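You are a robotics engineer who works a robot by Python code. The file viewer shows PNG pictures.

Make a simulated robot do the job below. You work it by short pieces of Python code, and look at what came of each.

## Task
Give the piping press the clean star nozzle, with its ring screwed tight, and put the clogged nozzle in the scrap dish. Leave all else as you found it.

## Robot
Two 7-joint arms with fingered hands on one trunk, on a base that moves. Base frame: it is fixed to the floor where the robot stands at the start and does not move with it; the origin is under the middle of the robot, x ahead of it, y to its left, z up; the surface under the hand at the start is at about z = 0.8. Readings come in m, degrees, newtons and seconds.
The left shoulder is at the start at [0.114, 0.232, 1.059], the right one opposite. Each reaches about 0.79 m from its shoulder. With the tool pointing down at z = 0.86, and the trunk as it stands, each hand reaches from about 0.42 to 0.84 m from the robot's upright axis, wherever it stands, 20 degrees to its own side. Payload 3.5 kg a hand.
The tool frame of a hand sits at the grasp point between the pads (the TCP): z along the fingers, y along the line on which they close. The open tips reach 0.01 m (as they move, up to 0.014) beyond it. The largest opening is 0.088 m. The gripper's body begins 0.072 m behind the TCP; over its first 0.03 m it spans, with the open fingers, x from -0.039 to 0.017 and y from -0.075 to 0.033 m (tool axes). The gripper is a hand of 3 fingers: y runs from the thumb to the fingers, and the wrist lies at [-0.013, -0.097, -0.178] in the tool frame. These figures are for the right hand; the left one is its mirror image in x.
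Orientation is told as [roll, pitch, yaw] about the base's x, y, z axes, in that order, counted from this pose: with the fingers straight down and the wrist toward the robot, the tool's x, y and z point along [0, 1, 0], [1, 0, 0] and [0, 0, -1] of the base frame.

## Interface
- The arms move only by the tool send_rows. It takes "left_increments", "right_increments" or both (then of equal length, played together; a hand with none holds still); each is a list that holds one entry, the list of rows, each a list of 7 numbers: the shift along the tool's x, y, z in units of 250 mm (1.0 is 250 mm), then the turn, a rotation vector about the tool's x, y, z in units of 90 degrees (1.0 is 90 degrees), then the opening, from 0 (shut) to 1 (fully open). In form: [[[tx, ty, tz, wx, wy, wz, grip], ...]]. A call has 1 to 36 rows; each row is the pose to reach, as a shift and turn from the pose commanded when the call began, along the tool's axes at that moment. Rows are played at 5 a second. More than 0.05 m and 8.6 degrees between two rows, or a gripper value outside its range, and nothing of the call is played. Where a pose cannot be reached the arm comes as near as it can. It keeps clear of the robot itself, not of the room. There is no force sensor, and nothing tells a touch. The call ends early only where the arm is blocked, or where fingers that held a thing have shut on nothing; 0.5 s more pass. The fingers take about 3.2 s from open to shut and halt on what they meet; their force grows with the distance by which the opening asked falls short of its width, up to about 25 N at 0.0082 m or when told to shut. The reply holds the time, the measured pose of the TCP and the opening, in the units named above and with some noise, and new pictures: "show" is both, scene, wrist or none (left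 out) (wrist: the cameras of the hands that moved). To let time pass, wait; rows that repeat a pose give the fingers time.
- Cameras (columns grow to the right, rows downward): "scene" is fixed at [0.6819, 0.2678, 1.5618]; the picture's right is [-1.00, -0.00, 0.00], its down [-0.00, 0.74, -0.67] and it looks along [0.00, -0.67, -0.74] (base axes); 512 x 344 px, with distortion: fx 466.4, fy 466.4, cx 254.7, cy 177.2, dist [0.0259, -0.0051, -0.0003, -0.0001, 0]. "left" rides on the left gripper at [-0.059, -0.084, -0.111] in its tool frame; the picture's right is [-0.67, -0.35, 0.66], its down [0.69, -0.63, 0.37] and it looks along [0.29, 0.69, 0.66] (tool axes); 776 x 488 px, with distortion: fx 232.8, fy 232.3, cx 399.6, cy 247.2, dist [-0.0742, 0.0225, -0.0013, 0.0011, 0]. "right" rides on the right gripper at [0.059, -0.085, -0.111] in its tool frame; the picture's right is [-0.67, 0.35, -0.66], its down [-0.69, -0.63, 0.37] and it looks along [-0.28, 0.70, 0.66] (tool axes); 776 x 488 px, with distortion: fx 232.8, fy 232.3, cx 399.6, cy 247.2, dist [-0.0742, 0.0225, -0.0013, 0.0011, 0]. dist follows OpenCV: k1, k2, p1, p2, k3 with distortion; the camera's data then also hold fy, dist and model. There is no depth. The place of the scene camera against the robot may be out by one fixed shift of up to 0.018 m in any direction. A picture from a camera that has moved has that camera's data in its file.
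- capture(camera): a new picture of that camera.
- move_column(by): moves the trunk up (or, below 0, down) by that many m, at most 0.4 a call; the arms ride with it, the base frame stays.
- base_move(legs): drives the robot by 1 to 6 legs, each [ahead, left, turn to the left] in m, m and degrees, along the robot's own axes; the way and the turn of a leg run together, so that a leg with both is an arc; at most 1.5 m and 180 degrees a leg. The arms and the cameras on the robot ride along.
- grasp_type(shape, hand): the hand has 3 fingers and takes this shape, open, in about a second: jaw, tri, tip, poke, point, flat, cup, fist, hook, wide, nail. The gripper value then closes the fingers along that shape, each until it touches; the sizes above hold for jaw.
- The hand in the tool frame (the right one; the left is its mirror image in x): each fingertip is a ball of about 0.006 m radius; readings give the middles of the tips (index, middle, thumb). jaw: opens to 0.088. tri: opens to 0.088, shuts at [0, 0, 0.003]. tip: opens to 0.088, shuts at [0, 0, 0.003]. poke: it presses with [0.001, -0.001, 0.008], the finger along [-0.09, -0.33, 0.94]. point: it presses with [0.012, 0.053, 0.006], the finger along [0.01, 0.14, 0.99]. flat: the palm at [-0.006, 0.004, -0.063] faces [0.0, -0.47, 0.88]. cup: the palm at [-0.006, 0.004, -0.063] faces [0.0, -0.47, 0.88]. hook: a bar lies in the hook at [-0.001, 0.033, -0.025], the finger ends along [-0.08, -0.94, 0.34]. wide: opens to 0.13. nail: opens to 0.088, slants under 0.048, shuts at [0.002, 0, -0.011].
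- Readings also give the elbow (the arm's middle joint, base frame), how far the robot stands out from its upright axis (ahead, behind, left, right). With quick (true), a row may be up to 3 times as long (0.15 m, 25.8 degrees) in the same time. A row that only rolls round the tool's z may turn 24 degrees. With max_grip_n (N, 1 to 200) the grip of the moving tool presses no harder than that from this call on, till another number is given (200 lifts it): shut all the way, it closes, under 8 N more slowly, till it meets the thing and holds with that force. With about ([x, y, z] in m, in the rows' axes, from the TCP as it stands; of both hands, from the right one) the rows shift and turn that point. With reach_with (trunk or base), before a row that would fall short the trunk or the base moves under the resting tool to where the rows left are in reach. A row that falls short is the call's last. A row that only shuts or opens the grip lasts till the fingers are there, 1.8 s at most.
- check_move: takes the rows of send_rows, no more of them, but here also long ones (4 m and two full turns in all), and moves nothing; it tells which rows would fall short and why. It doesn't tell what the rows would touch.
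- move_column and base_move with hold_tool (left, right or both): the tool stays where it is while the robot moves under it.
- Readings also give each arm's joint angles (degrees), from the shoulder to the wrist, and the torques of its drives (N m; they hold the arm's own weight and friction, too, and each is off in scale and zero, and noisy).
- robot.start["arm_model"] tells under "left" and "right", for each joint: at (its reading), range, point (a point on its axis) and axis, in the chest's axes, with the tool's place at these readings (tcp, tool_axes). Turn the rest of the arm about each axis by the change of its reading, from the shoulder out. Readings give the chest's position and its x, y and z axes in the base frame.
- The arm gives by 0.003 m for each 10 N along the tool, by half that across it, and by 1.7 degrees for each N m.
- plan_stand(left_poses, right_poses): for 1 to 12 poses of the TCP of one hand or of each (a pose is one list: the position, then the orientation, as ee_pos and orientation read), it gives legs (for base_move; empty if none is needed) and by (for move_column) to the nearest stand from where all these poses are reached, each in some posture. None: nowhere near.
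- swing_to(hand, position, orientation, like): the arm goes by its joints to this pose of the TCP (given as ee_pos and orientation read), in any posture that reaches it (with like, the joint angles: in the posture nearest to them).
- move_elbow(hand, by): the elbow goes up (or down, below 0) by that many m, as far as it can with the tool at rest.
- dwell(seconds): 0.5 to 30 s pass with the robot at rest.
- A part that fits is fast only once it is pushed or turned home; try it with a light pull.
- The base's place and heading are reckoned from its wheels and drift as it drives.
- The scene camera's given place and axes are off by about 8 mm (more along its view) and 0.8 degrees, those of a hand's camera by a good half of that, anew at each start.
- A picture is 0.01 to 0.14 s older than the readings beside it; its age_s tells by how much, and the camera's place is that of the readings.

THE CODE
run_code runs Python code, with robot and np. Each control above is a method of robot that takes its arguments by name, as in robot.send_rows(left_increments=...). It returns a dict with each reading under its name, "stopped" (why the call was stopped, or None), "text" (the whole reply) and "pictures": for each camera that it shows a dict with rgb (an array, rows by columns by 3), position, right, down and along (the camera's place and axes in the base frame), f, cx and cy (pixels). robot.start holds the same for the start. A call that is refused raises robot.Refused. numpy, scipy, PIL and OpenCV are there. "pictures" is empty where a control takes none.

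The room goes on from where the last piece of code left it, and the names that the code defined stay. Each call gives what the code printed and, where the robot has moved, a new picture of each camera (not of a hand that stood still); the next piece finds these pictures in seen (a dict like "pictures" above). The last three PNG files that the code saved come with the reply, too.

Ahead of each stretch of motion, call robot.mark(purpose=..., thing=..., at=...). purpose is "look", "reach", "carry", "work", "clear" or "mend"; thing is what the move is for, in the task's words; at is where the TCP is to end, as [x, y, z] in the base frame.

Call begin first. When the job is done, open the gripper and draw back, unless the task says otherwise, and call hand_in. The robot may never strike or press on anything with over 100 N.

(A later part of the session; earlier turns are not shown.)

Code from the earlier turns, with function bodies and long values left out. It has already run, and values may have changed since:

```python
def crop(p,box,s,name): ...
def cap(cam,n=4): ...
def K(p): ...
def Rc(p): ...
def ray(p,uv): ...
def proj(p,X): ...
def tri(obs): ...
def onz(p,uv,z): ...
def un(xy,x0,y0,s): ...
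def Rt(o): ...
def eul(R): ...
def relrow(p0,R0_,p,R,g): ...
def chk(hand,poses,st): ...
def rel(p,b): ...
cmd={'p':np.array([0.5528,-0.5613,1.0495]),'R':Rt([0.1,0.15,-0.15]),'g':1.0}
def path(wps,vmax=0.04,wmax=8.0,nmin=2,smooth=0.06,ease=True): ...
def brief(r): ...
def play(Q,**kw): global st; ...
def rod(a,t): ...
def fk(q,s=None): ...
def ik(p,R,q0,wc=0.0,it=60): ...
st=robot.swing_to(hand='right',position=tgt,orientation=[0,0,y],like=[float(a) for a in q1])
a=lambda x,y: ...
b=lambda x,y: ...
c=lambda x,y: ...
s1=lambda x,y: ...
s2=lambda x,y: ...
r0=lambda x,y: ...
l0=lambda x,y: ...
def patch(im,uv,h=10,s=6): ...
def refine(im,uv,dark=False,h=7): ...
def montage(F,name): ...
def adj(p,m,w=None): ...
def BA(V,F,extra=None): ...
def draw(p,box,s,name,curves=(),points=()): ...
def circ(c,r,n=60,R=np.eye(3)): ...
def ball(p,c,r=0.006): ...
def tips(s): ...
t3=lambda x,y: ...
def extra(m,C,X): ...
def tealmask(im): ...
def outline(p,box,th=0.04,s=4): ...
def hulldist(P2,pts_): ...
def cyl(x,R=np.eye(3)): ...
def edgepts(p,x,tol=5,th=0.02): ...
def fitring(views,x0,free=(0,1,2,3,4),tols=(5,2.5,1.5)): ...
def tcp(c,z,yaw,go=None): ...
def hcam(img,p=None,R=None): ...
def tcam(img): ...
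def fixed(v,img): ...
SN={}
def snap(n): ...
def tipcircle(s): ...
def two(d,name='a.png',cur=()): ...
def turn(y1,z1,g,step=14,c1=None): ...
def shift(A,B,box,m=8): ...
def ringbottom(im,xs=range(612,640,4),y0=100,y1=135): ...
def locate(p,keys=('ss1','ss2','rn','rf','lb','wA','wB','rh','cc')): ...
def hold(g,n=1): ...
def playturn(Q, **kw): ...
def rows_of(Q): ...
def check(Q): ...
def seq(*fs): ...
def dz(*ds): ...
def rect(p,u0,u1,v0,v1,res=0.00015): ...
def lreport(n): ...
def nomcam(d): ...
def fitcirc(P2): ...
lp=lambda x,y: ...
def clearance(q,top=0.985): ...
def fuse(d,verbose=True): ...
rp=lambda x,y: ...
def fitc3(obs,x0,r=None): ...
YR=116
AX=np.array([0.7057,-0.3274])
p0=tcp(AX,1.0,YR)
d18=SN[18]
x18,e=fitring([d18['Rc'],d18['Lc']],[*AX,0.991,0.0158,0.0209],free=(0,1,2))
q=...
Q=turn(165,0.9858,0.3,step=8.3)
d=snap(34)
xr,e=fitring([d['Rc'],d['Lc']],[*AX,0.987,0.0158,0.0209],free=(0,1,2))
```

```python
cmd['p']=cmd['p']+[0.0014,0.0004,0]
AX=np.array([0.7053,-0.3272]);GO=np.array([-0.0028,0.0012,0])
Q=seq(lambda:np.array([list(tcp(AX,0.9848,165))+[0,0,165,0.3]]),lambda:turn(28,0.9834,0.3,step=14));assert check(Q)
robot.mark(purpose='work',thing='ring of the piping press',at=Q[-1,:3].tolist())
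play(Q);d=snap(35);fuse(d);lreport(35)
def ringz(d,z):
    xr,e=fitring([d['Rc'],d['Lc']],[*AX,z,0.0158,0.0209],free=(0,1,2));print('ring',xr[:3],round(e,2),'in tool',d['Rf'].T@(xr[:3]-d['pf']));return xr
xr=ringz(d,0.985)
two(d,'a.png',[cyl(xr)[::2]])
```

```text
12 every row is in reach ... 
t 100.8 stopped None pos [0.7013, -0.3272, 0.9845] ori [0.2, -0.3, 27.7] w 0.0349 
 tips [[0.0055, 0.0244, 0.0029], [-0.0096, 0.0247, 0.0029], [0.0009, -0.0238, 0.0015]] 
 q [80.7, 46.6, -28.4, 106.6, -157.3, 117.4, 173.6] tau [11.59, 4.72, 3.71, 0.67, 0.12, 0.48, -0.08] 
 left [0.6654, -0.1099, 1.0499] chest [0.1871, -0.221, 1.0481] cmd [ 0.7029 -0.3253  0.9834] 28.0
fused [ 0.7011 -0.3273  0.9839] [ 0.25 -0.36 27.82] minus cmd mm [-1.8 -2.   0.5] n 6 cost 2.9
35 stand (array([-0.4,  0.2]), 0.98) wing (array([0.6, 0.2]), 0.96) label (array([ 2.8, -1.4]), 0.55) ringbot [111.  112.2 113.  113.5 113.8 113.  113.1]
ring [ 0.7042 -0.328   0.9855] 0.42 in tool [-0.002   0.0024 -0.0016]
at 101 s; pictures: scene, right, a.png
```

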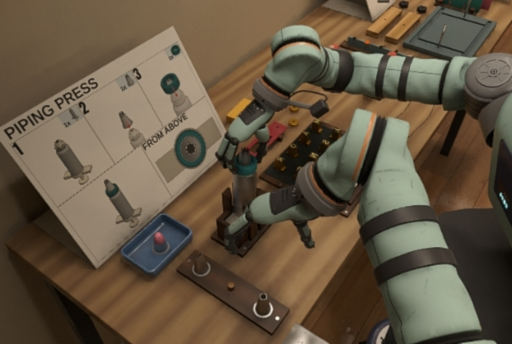

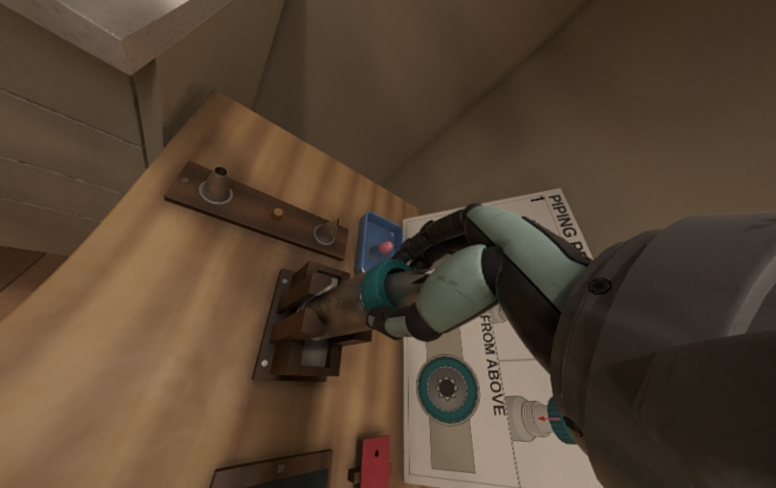

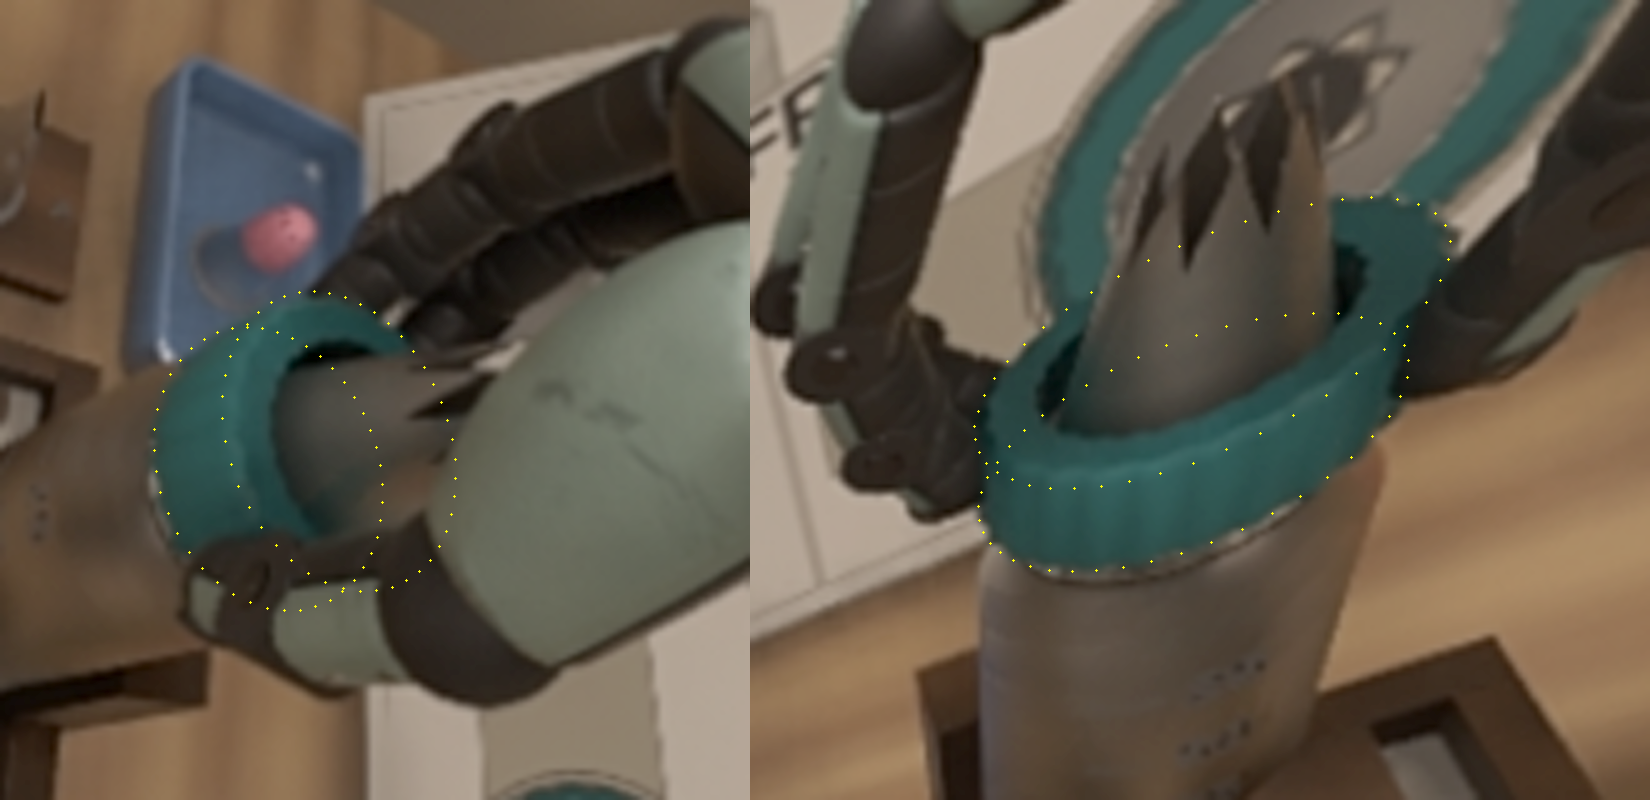

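```python
cmd['p']=cmd['p']+[-0.0008,-0.001,0]
GO=np.array([-0.0018,0.0005,0])
Q=seq(lambda:hold(0.62),lambda:turn(165,0.9808,0.62,step=22));assert check(Q)
robot.mark(purpose='reach',thing='ring of the piping press',at=Q[-1,:3].tolist())
play(Q);d=snap(36);fuse(d);lreport(36)
xr=ringz(d,0.985)
two(d,'a.png',[cyl(xr)[::2]])
```

```text
9 every row is in reach ... 
t 104.0 stopped None pos [0.7068, -0.3292, 0.9804] ori [-0.1, -0.1, 164.9] w 0.0549 
 tips [[0.0052, 0.0336, 0.0026], [-0.0088, 0.0327, 0.0032], [0.0004, -0.0339, 0.0033]] 
 q [119.2, 32.1, -93.9, 38.0, -110.9, 162.3, -20.4] tau [15.82, 4.32, 3.45, -1.42, 0.18, 0.23, 0.02] 
 left [0.6658, -0.1102, 1.0495] chest [0.1876, -0.2213, 1.0483] cmd [ 0.7053 -0.3291  0.9808] 165.0
fused [ 0.7062 -0.3295  0.9809] [ -0.05  -0.11 164.96] minus cmd mm [ 0.9 -0.5  0.1] n 4 cost 2.2
36 stand (array([-0.2,  0.2]), 0.99) wing (array([0.6, 0.2]), 0.96) label (array([0.2, 0. ]), 0.69) ringbot [114.8 115.7 115.7 116.2 115.3 115.2 114.2]
ring [ 0.7056 -0.3273  0.9839] 0.45 in tool [-0.002   0.0012 -0.003 ]
at 104 s; pictures: scene, right, a.png
```

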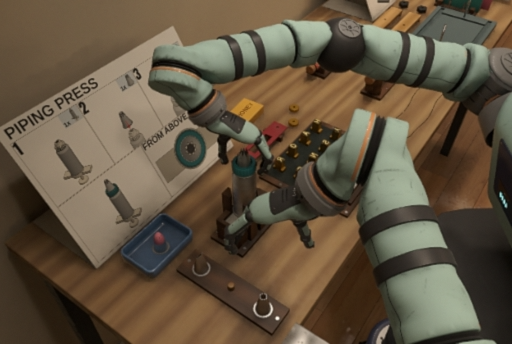

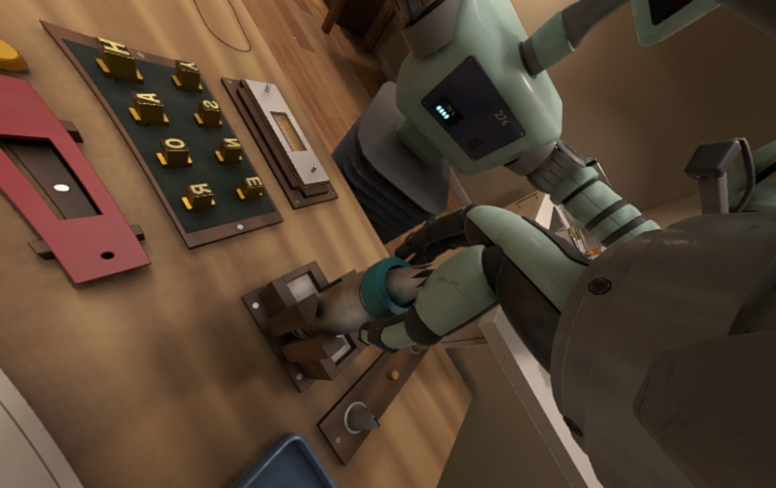

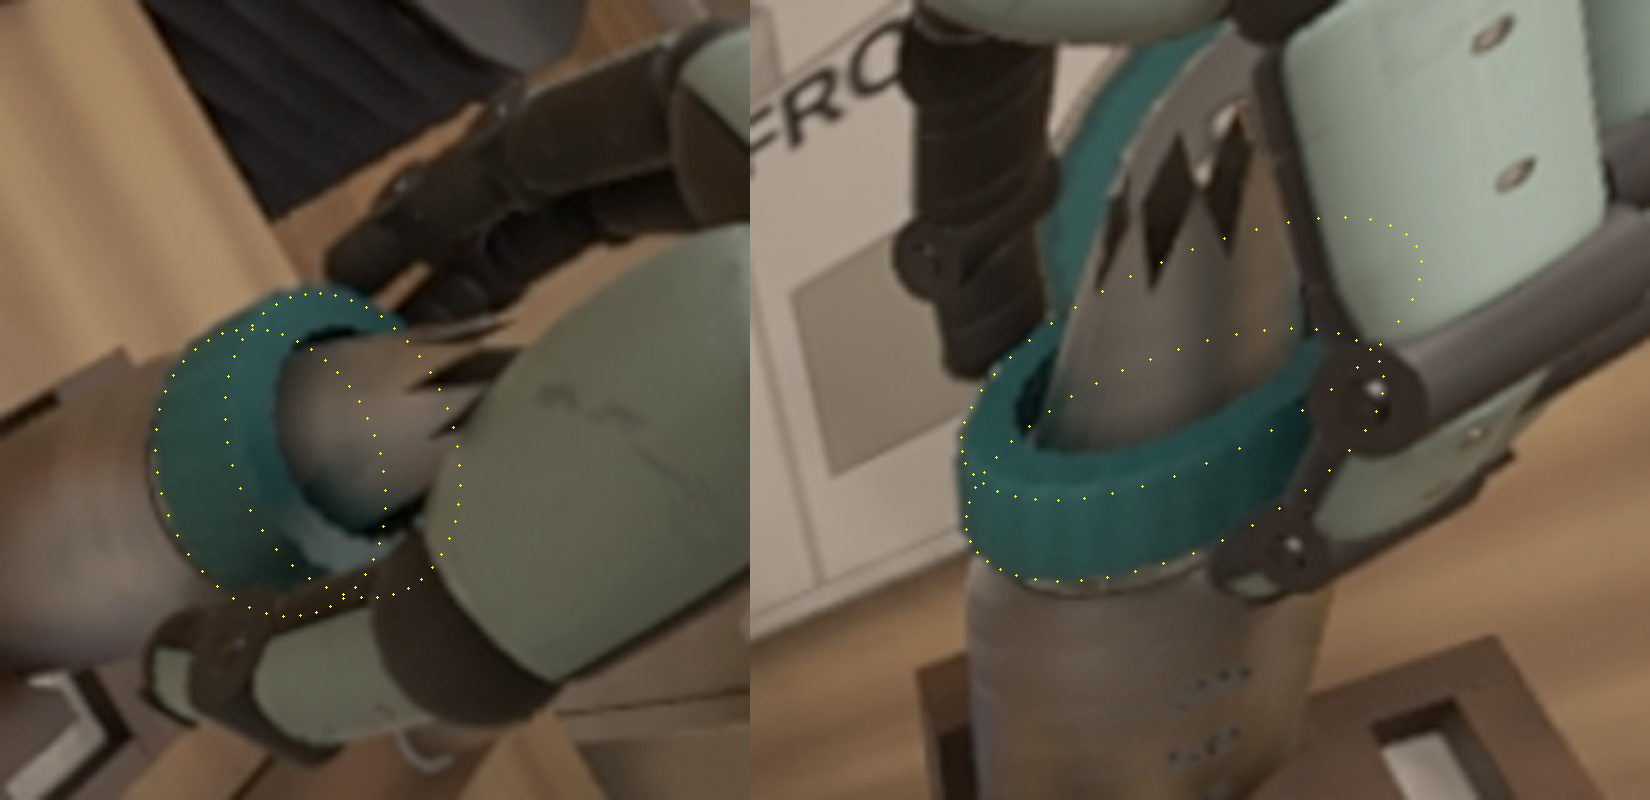

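```python
def stroke(n,zend,zback,y0=163,y1=30,step=18,**kw):
    Q=seq(lambda:hold(0.3),lambda:turn(y1,zend,0.3,step=step));assert check(Q)
    robot.mark(purpose='work',thing='ring of the piping press',at=Q[-1,:3].tolist())
    play(Q,**kw);d=snap(n);fuse(d);lreport(n)
    assert not st['stopped'] and abs(st['right_orientation'][2]-y1)<1.0
    Q=seq(lambda:hold(0.62),lambda:turn(y0,zback,0.62,step=23));assert check(Q)
    robot.mark(purpose='reach',thing='ring of the piping press',at=Q[-1,:3].tolist())
    play(Q);d=snap(n+1);fuse(d);lreport(n+1);assert not st['stopped']
    return ringz(d,zback+0.003)
stroke(37,0.9791,0.9798)
stroke(39,0.9780,0.9787)
two(SN[39],'a.png');two(SN[40],'b.png')
```

```text
10 every row is in reach ... 
t 107.1 stopped None pos [0.7022, -0.3274, 0.9803] ori [0.2, -0.4, 29.9] w 0.0351 
 tips [[0.0059, 0.0237, 0.0033], [-0.01, 0.0241, 0.0029], [0.0015, -0.0238, 0.0021]] 
 q [80.7, 47.2, -29.2, 106.3, -154.7, 114.8, 173.2] tau [12.79, 5.19, 4.44, 1.27, -0.05, 0.05, -0.01] 
 left [0.6654, -0.1103, 1.0497] chest [0.1875, -0.2206, 1.0472] cmd [ 0.704  -0.3259  0.9791] 30.0
fused [ 0.7023 -0.3262  0.9793] [ 0.2  -0.39 29.92] minus cmd mm [-1.7 -0.3  0.2] n 6 cost 3.6
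37 stand (array([-1. ,  0.2]), 0.98) wing (array([0.2, 0.2]), 0.95) label (array([0. , 1.4]), 0.56) ringbot [117.9 119.4 119.  119.2 118.7 118.6 117.6]
8 every row is in reach ... 
t 110.7 stopped None pos [0.7029, -0.3302, 0.9797] ori [0.0, 0.1, 162.9] w 0.0542 
 tips [[0.0044, 0.0332, 0.0029], [-0.0104, 0.0334, 0.0031], [-0.0001, -0.034, 0.0027]] 
 q [117.4, 34.5, -88.2, 42.3, -109.8, 157.6, -11.2] tau [15.8, 4.97, 3.59, -1.15, 0.27, 0.36, -0.04] 
 left [0.6657, -0.1101, 1.0496] chest [0.188, -0.2206, 1.0473] cmd [ 0.7053 -0.3291  0.9798] 163.0
fused [ 0.7029 -0.33    0.9789] [ -0.     0.08 162.93] minus cmd mm [-2.3 -0.9 -0.9] n 4 cost 1.7
38 stand (array([0. , 0.2]), 0.99) wing (array([0.8, 0.4]), 0.96) label (array([0.4, 0.2]), 0.66) ringbot [116.1 117.4 117.  117.4 116.8 116.7 115.3]
ring [ 0.7053 -0.3268  0.9829] 0.4 in tool [-0.0037 -0.0014 -0.0039]
10 every row is in reach ... 
t 113.8 stopped None pos [0.7015, -0.3256, 0.9772] ori [0.5, -0.4, 30.1] w 0.0351 
 tips [[0.005, 0.0242, 0.0027], [-0.0098, 0.0252, 0.0034], [-0.0003, -0.0226, 0.0024]] 
 q [79.9, 47.2, -29.1, 106.8, -154.3, 114.1, 173.5] tau [11.84, 5.77, 3.9, 0.98, 0.06, 0.39, -0.02] 
 left [0.6656, -0.1099, 1.0494] chest [0.1869, -0.2206, 1.0481] cmd [ 0.704  -0.3259  0.978 ] 30.0
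fused [ 0.7006 -0.3259  0.9773] [ 0.51 -0.42 30.22] minus cmd mm [-3.3 -0.  -0.7] n 6 cost 3.5
39 stand (array([0.2, 0. ]), 0.98) wing (array([1.2, 0.2]), 0.96) label (array([ 2.4, -0.8]), 0.67) ringbot [114.9 116.  117.3 116.9 117.3 116.1 115.8]
8 every row is in reach ... 
t 116.7 stopped None pos [0.7056, -0.3298, 0.9776] ori [-0.2, -0.2, 163.1] w 0.0542 
 tips [[0.0054, 0.0335, 0.0031], [-0.0088, 0.0328, 0.0025], [-0.0002, -0.0337, 0.0022]] 
 q [117.3, 33.6, -89.2, 40.7, -110.0, 158.4, -13.3] tau [16.34, 4.48, 3.79, -1.06, 0.2, 0.25, 0.01] 
 left [0.6656, -0.1099, 1.0496] chest [0.1872, -0.2207, 1.0478] cmd [ 0.7053 -0.3291  0.9787] 163.0
fused [ 0.7043 -0.329   0.9775] [ -0.23  -0.23 163.17] minus cmd mm [-0.9  0.  -1.2] n 4 cost 2.0
40 stand (array([-0.2,  0. ]), 0.99) wing (array([1., 0.]), 0.96) label (array([1., 0.]), 0.68) ringbot [116.7 118.2 118.3 118.7 117.7 117.1 116.8]
ring [ 0.7049 -0.3269  0.9821] 0.38 in tool [-0.0022  0.0001 -0.0046]
at 117 s; pictures: scene, right, a.png, b.png
```

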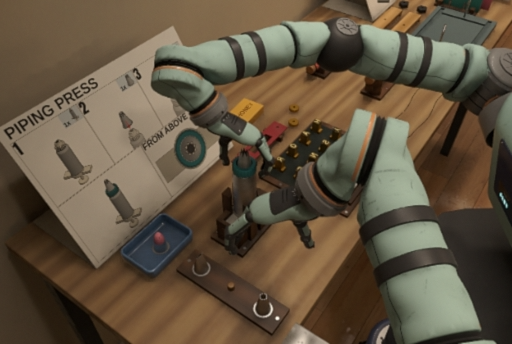

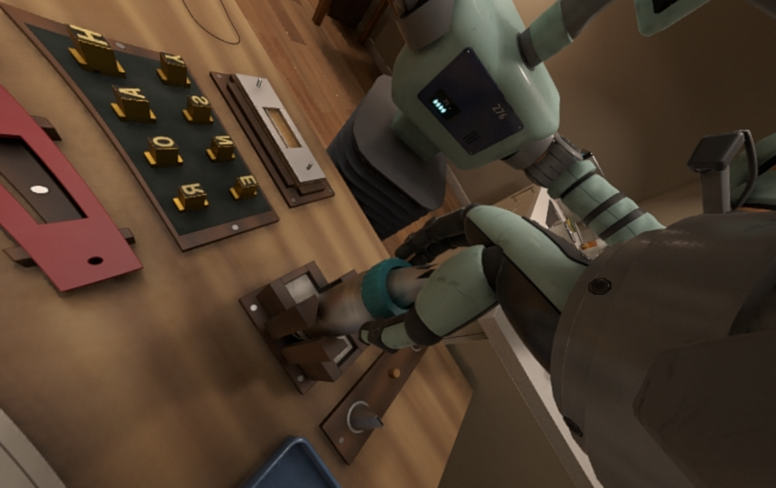

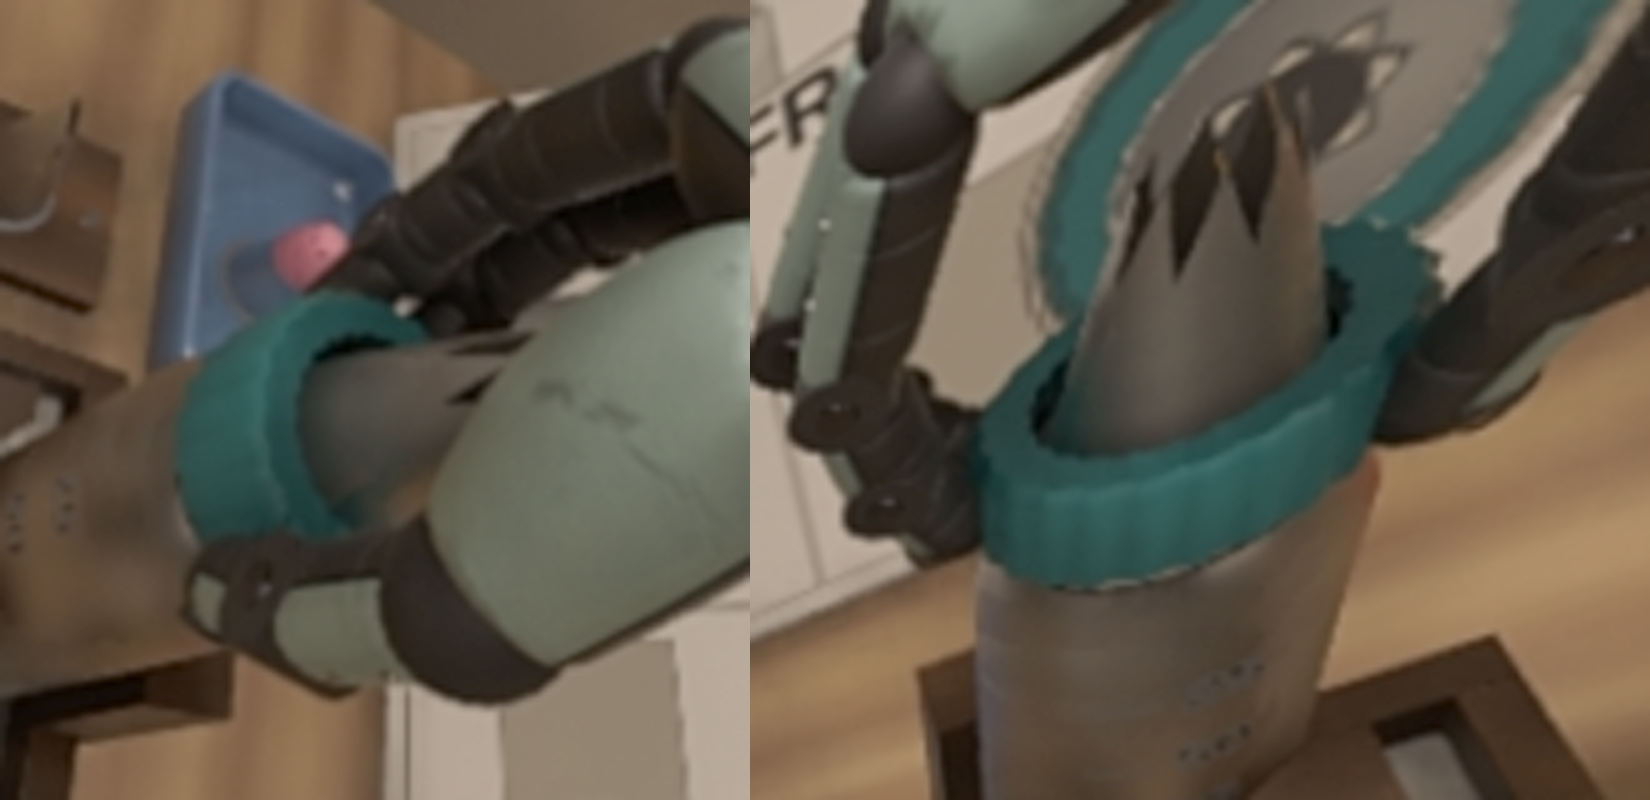

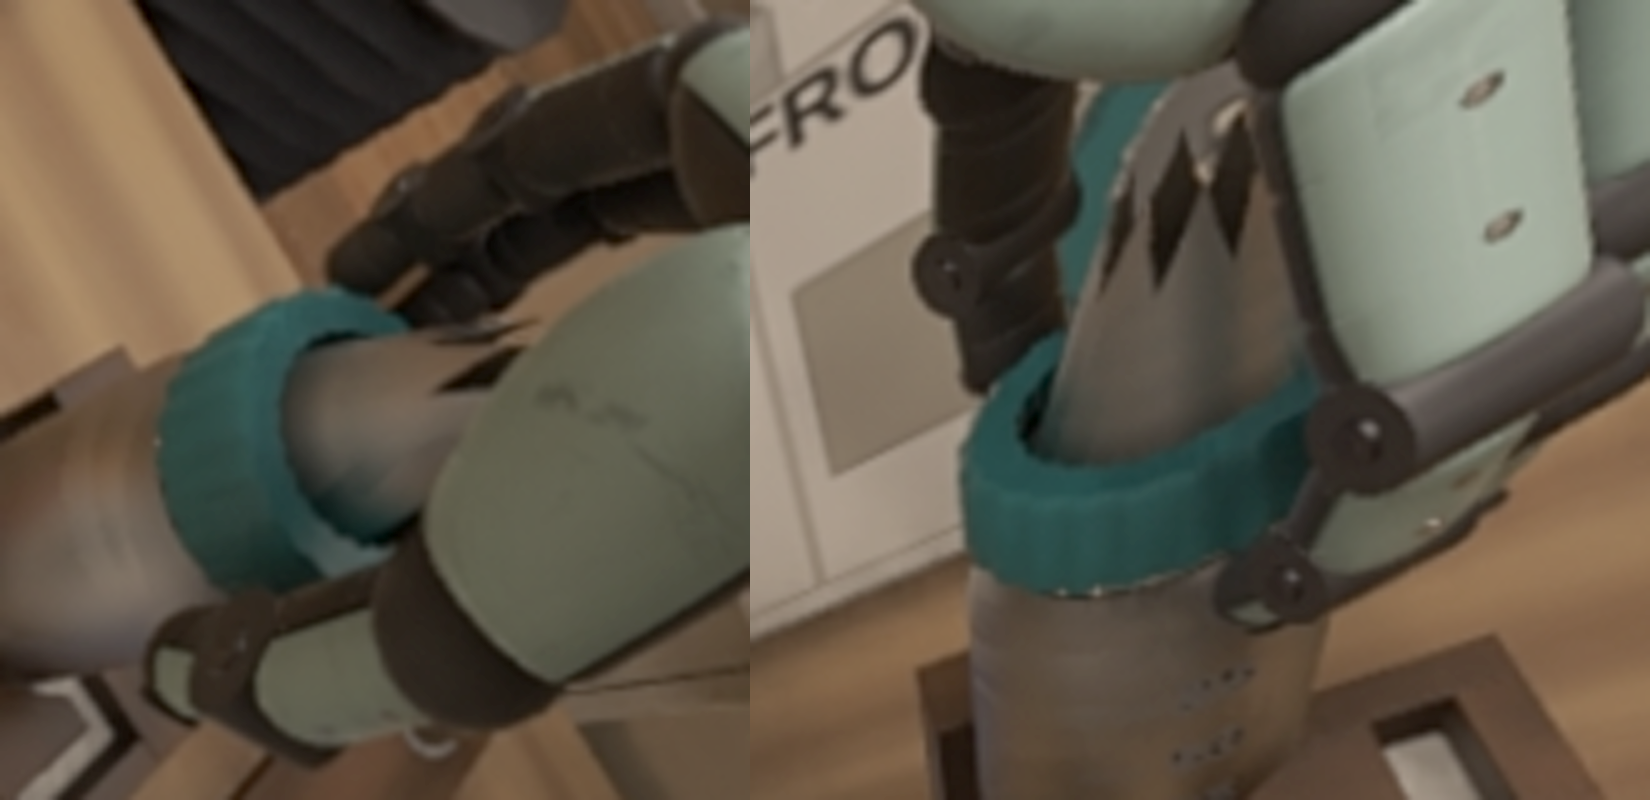

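```python
cmd['p']=cmd['p']+[-0.0017,-0.0002,-0.0007]
def drift(a,b):
    e=((SN[a]['pf']-SN[a]['p'])+(SN[b]['pf']-SN[b]['p']))/2;cmd['p']=cmd['p']+0.5*e
stroke(41,0.9765,0.9770);drift(41,42)
stroke(43,0.9754,0.9759);drift(43,44)
stroke(45,0.9743,0.9748);drift(45,46)
two(SN[45],'a.png');two(SN[46],'b.png')
```

```text
10 every row is in reach ... 
t 119.8 stopped None pos [0.7023, -0.3262, 0.9763] ori [0.0, -0.3, 29.8] w 0.036 
 tips [[0.0053, 0.0242, 0.0024], [-0.01, 0.0243, 0.0028], [-0.0003, -0.0239, 0.002]] 
 q [80.0, 47.1, -29.5, 106.7, -155.0, 114.5, 173.4] tau [12.18, 4.53, 4.71, 1.2, 0.08, 0.16, 0.01] 
 left [0.6658, -0.11, 1.0496] chest [0.1873, -0.2208, 1.048] cmd [ 0.704  -0.3259  0.9765] 30.0
fused [ 0.7015 -0.3262  0.9758] [ 0.02 -0.26 29.9 ] minus cmd mm [-2.5 -0.3 -0.7] n 6 cost 6.7
41 stand (array([0. , 0.2]), 0.97) wing (array([1.2, 0.4]), 0.95) label (array([1.8, 0.4]), 0.64) ringbot [118.3 119.1 119.8 119.9 120.1 119.6 119.2]
8 every row is in reach ... 
t 122.8 stopped None pos [0.7072, -0.3296, 0.9764] ori [-0.1, -0.3, 163.2] w 0.0545 
 tips [[0.0051, 0.0335, 0.0023], [-0.0094, 0.0329, 0.0028], [0.0001, -0.0338, 0.0016]] 
 q [117.4, 32.9, -89.9, 39.4, -110.4, 159.2, -14.6] tau [16.64, 4.36, 3.64, -1.03, 0.18, 0.22, 0.04] 
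 left [0.6656, -0.1099, 1.0496] chest [0.1872, -0.2207, 1.0478] cmd [ 0.7053 -0.3291  0.977 ] 163.0
fused [ 0.706  -0.3286  0.9761] [ -0.14  -0.37 163.14] minus cmd mm [ 0.8  0.5 -0.9] n 4 cost 2.0
42 stand (array([0., 0.]), 0.99) wing (array([1. , 0.2]), 0.96) label (array([1., 0.]), 0.58) ringbot [117.9 119.1 119.6 119.6 119.5 118.7 118.5]
ring [ 0.7048 -0.3269  0.9806] 0.32 in tool [-0.0012  0.0017 -0.0044]
10 every row is in reach ... 
t 125.9 stopped None pos [0.7032, -0.3263, 0.975] ori [0.1, -0.1, 30.1] w 0.036 
 tips [[0.004, 0.0243, 0.0025], [-0.0098, 0.0257, 0.0033], [-0.0001, -0.0236, 0.0017]] 
 q [79.9, 46.9, -29.1, 106.5, -155.1, 114.8, 172.8] tau [12.91, 4.5, 4.61, 1.3, -0.02, 0.12, -0.05] 
 left [0.6659, -0.1102, 1.0497] chest [0.1883, -0.2205, 1.0478] cmd [ 0.704  -0.3259  0.9754] 30.0
fused [ 0.7022 -0.3261  0.9745] [ 0.15 -0.07 30.13] minus cmd mm [-1.8 -0.2 -0.9] n 6 cost 3.4
43 stand (array([0.4, 0.4]), 0.97) wing (array([1.4, 0.4]), 0.96) label (array([2. , 0.6]), 0.64) ringbot [119.5 120.2 121.2 120.9 121.3 120.7 120.1]
8 every row is in reach ... 
t 128.8 stopped None pos [0.706, -0.3291, 0.9767] ori [-0.1, -0.2, 162.9] w 0.0533 
 tips [[0.0051, 0.0331, 0.003], [-0.0105, 0.0327, 0.0033], [0.0001, -0.0343, 0.0014]] 
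 q [117.4, 33.2, -89.8, 39.7, -110.6, 159.3, -14.5] tau [16.39, 4.22, 3.56, -1.03, 0.2, 0.22, 0.05] 
 left [0.6656, -0.1099, 1.0496] chest [0.1879, -0.2203, 1.0482] cmd [ 0.7053 -0.3291  0.9759] 163.0
fused [ 0.7061 -0.3294  0.9771] [ -0.12  -0.18 163.  ] minus cmd mm [ 0.9 -0.3  1.2] n 5 cost 10.6
44 stand (array([0., 0.]), 0.99) wing (array([1. , 0.2]), 0.96) label (array([1., 0.]), 0.62) ringbot [119.4 120.2 120.7 120.4 120.5 119.5 119.2]
ring [ 0.7047 -0.3268  0.9797] 0.34 in tool [-0.002   0.0022 -0.0026]
10 every row is in reach ... 
t 131.9 stopped None pos [0.7043, -0.3269, 0.9749] ori [-0.1, -0.1, 30.0] w 0.0356 
 tips [[0.0055, 0.0246, 0.0034], [-0.0109, 0.0252, 0.0033], [-0.0009, -0.0242, 0.0013]] 
 q [80.0, 47.1, -29.5, 106.4, -155.0, 114.4, 173.2] tau [11.72, 4.26, 3.71, 0.74, 0.15, 0.35, -0.04] 
 left [0.6656, -0.11, 1.0497] chest [0.1876, -0.2212, 1.0488] cmd [ 0.704  -0.3259  0.9743] 30.0
fused [ 0.7029 -0.3268  0.9742] [-0.03 -0.06 29.99] minus cmd mm [-1.1 -0.9 -0.1] n 6 cost 3.1
45 stand (array([-0.2,  0.2]), 0.97) wing (array([0.8, 0.4]), 0.96) label (array([0.4, 0.2]), 0.72) ringbot [120.4 120.8 121.8 121.5 121.8 120.9 120.4]
8 every row is in reach ... 
t 134.9 stopped None pos [0.7071, -0.3288, 0.9741] ori [-0.1, -0.3, 162.9] w 0.0534 
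 tips [[0.0053, 0.0341, 0.0039], [-0.0103, 0.0339, 0.0034], [-0.0003, -0.0334, 0.0018]] 
 q [117.2, 33.0, -89.8, 39.5, -110.4, 159.0, -14.3] tau [15.94, 4.43, 3.78, -1.07, 0.2, 0.24, 0.03] 
 left [0.6658, -0.1103, 1.0495] chest [0.188, -0.2215, 1.049] cmd [ 0.7053 -0.3291  0.9748] 163.0
fused [ 0.7063 -0.3294  0.9747] [ -0.05  -0.31 162.96] minus cmd mm [ 1.  -0.3 -0.1] n 4 cost 3.5
46 stand (array([-0.2,  0.2]), 0.99) wing (array([0.6, 0.4]), 0.96) label (array([0.2, 0.2]), 0.58) ringbot [120.4 121.1 121.7 121.5 121.5 120.6 120.1]
ring [ 0.7049 -0.3268  0.9785] 0.34 in tool [-0.002   0.0021 -0.0038]
at 135 s; pictures: scene, a.png, b.png
```

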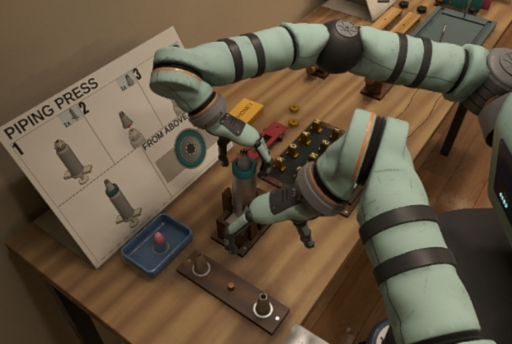

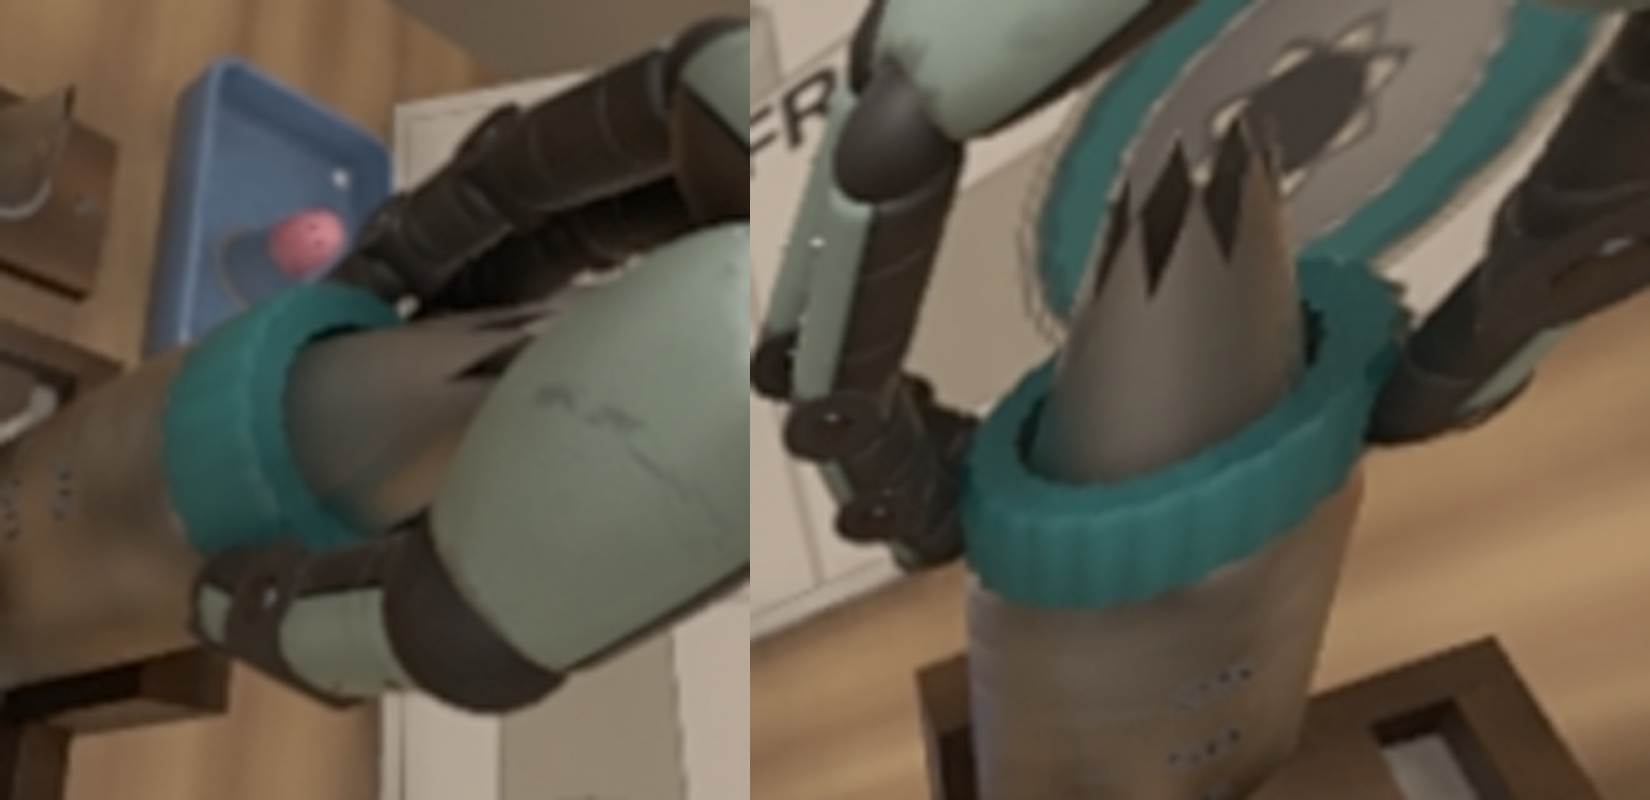

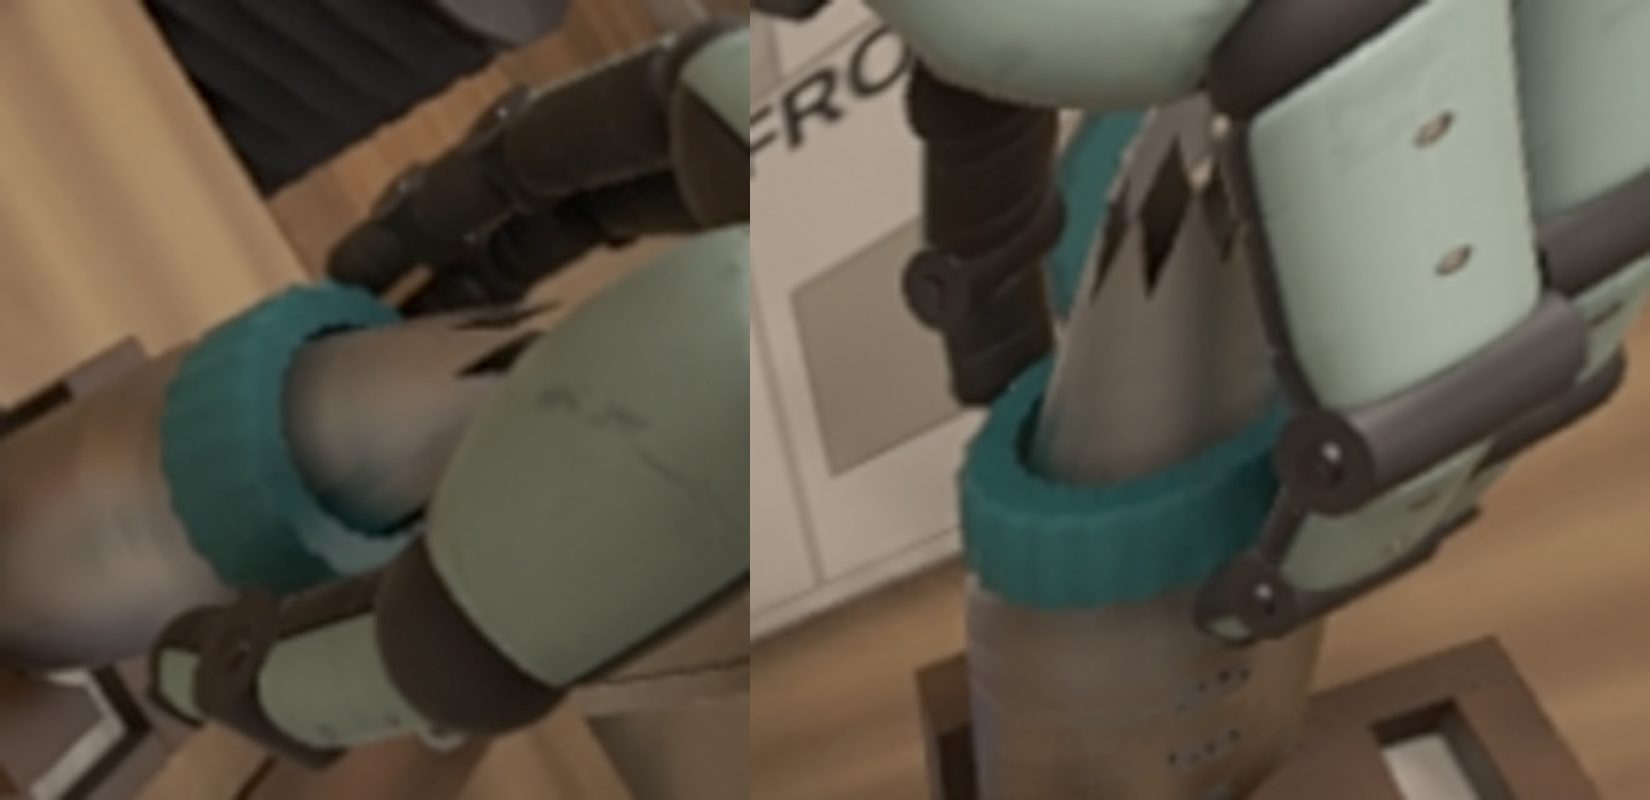

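```python
Q=seq(lambda:hold(0.25),lambda:turn(30,0.9733,0.25,step=16));assert check(Q)
robot.mark(purpose='work',thing='ring of the piping press',at=Q[-1,:3].tolist())
play(Q,max_grip_n=200);d=snap(47);fuse(d);lreport(47);ringz(d,0.9775)
two(d,'a.png')
```

```text
11 every row is in reach ... 
t 138.2 stopped None pos [0.7025, -0.3257, 0.9732] ori [0.1, 0.0, 30.0] w 0.0319 
 tips [[0.0056, 0.0231, 0.0029], [-0.0094, 0.0244, 0.0025], [0.0003, -0.023, 0.002]] 
 q [79.5, 46.7, -29.3, 106.5, -155.4, 114.5, 173.0] tau [12.99, 4.51, 4.55, 1.28, -0.01, 0.1, 0.02] 
 left [0.6656, -0.1102, 1.0497] chest [0.1863, -0.2204, 1.0486] cmd [ 0.704  -0.3259  0.9733] 30.0
fused [ 0.7021 -0.326   0.9727] [ 0.13  0.03 30.07] minus cmd mm [-1.9 -0.1 -0.6] n 5 cost 3.1
47 stand (array([-0.2,  0.4]), 0.97) wing (array([0.6, 0.4]), 0.96) label (array([0.4, 1.6]), 0.62) ringbot [122.8 123.6 124.4 124.5 124.5 124.  123.1]
ring [ 0.7038 -0.3251  0.9776] 0.42 in tool [-0.0001  0.0019 -0.0049]
at 138 s; pictures: scene, right, a.png
```

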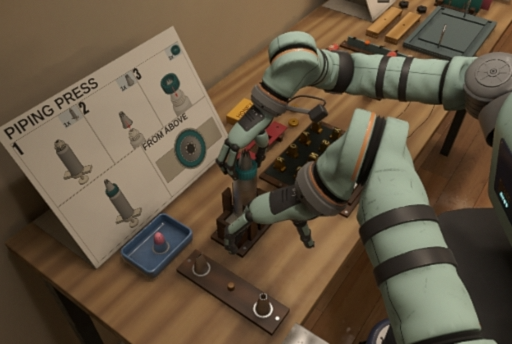

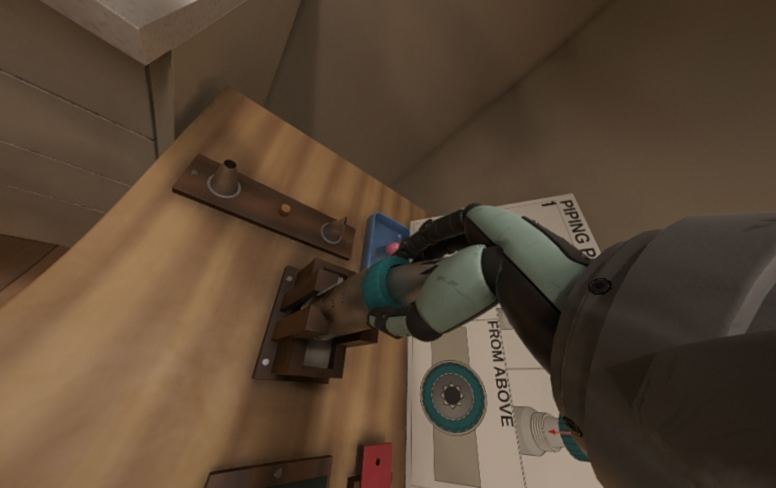

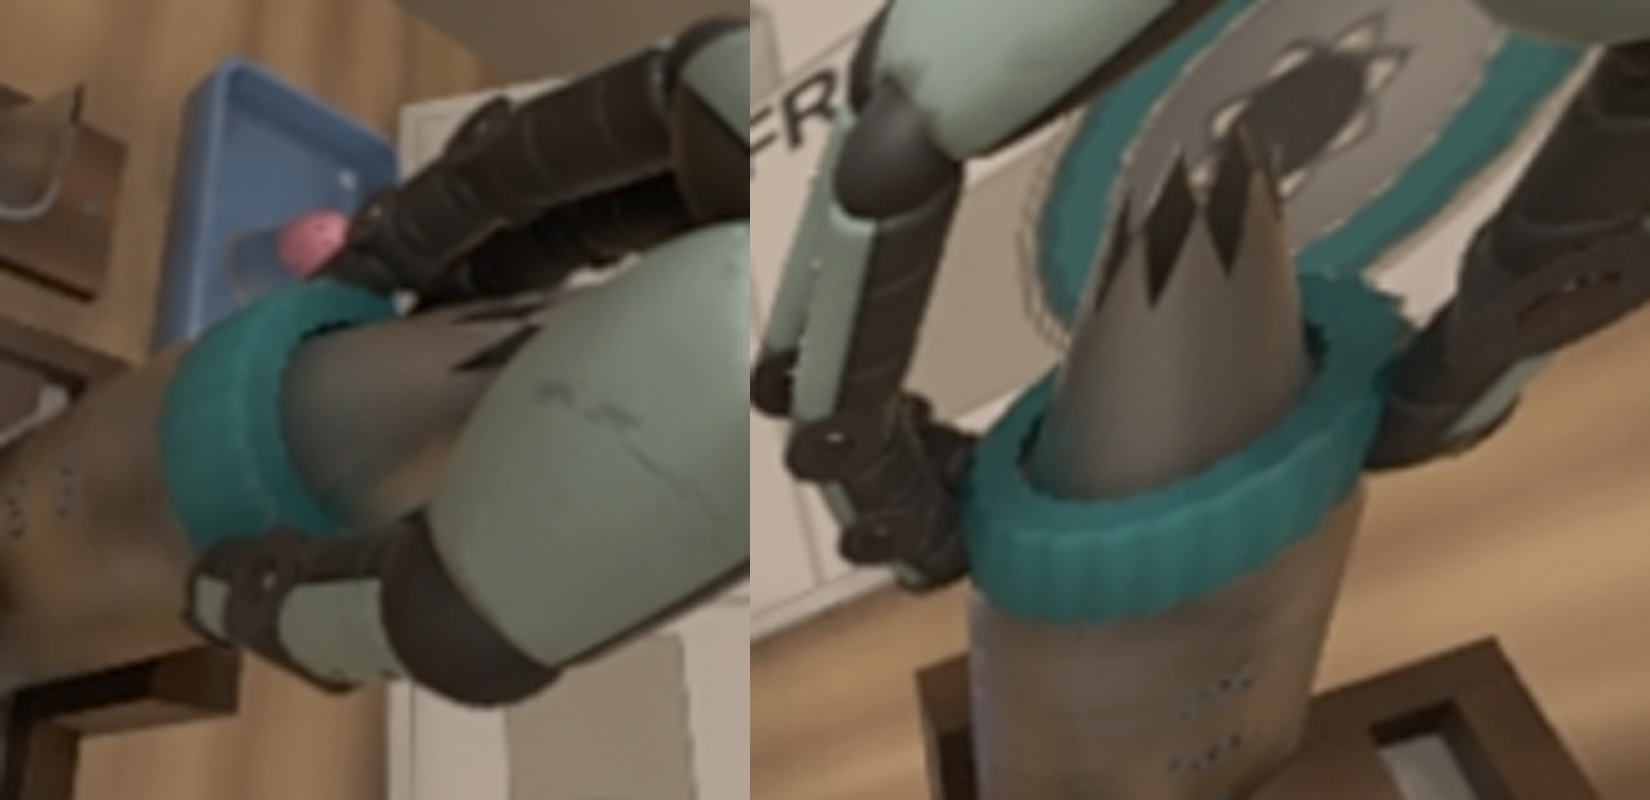

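```python
Q=seq(lambda:hold(0.62),lambda:turn(164,0.9738,0.62,step=23));assert check(Q)
robot.mark(purpose='reach',thing='ring of the piping press',at=Q[-1,:3].tolist())
play(Q);d=snap(48);fuse(d);lreport(48);ringz(d,0.9775)
Q=seq(lambda:hold(0.25),lambda:turn(100,0.9730,0.25,step=12));assert check(Q)
robot.mark(purpose='work',thing='ring of the piping press',at=Q[-1,:3].tolist())
play(Q);d=snap(49);fuse(d);lreport(49);ringz(d,0.977)
two(d,'a.png')
```

```text
8 every row is in reach ... 
t 141.3 stopped None pos [0.7075, -0.3283, 0.9733] ori [0.0, -0.1, 164.0] w 0.0559 
 tips [[0.0054, 0.033, 0.0026], [-0.0102, 0.0337, 0.0043], [-0.0003, -0.0341, 0.0035]] 
 q [117.5, 32.4, -90.7, 39.0, -110.6, 159.4, -16.0] tau [16.27, 4.33, 2.71, -1.69, 0.29, 0.5, -0.21] 
 left [0.6659, -0.1102, 1.0494] chest [0.1887, -0.2212, 1.0481] cmd [ 0.7053 -0.3291  0.9738] 164.0
fused [ 0.7071 -0.3278  0.9734] [ -0.01  -0.09 164.05] minus cmd mm [ 1.8  1.3 -0.4] n 4 cost 2.2
48 stand (array([0.2, 0.2]), 0.99) wing (array([0.6, 0.4]), 0.97) label (array([0.2, 0.2]), 0.49) ringbot [121.2 121.7 122.6 122.1 122.3 121.6 120.8]
ring [ 0.7049 -0.327   0.9774] 0.35 in tool [-0.0002  0.0023 -0.004 ]
8 every row is in reach ... 
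t 143.9 stopped None pos [0.7025, -0.3264, 0.9724] ori [-0.2, 0.1, 100.0] w 0.0298 
 tips [[0.007, 0.023, 0.0035], [-0.0107, 0.0212, 0.0033], [-0.001, -0.0249, 0.0024]] 
 q [94.3, 51.7, -50.0, 77.8, -97.9, 104.2, 96.4] tau [12.57, 5.18, 4.63, 1.12, 0.25, 0.5, 0.05] 
 left [0.6658, -0.1102, 1.0495] chest [0.1884, -0.2213, 1.0483] cmd [ 0.7036 -0.328   0.973 ] 100.0
fused [ 0.7025 -0.3273  0.9733] [ -0.16   0.11 100.11] minus cmd mm [-1.1  0.7  0.3] n 5 cost 9.3
49 stand (array([0. , 0.2]), 0.99) wing (array([0.6, 0.2]), 0.96) label (array([-3. ,  3.8]), 0.44) ringbot [nan nan nan nan nan nan nan]
ring [ 0.7008 -0.327   0.9781] 0.38 in tool [ 0.0016  0.0005 -0.0049]
at 144 s; pictures: scene, right, a.png
```

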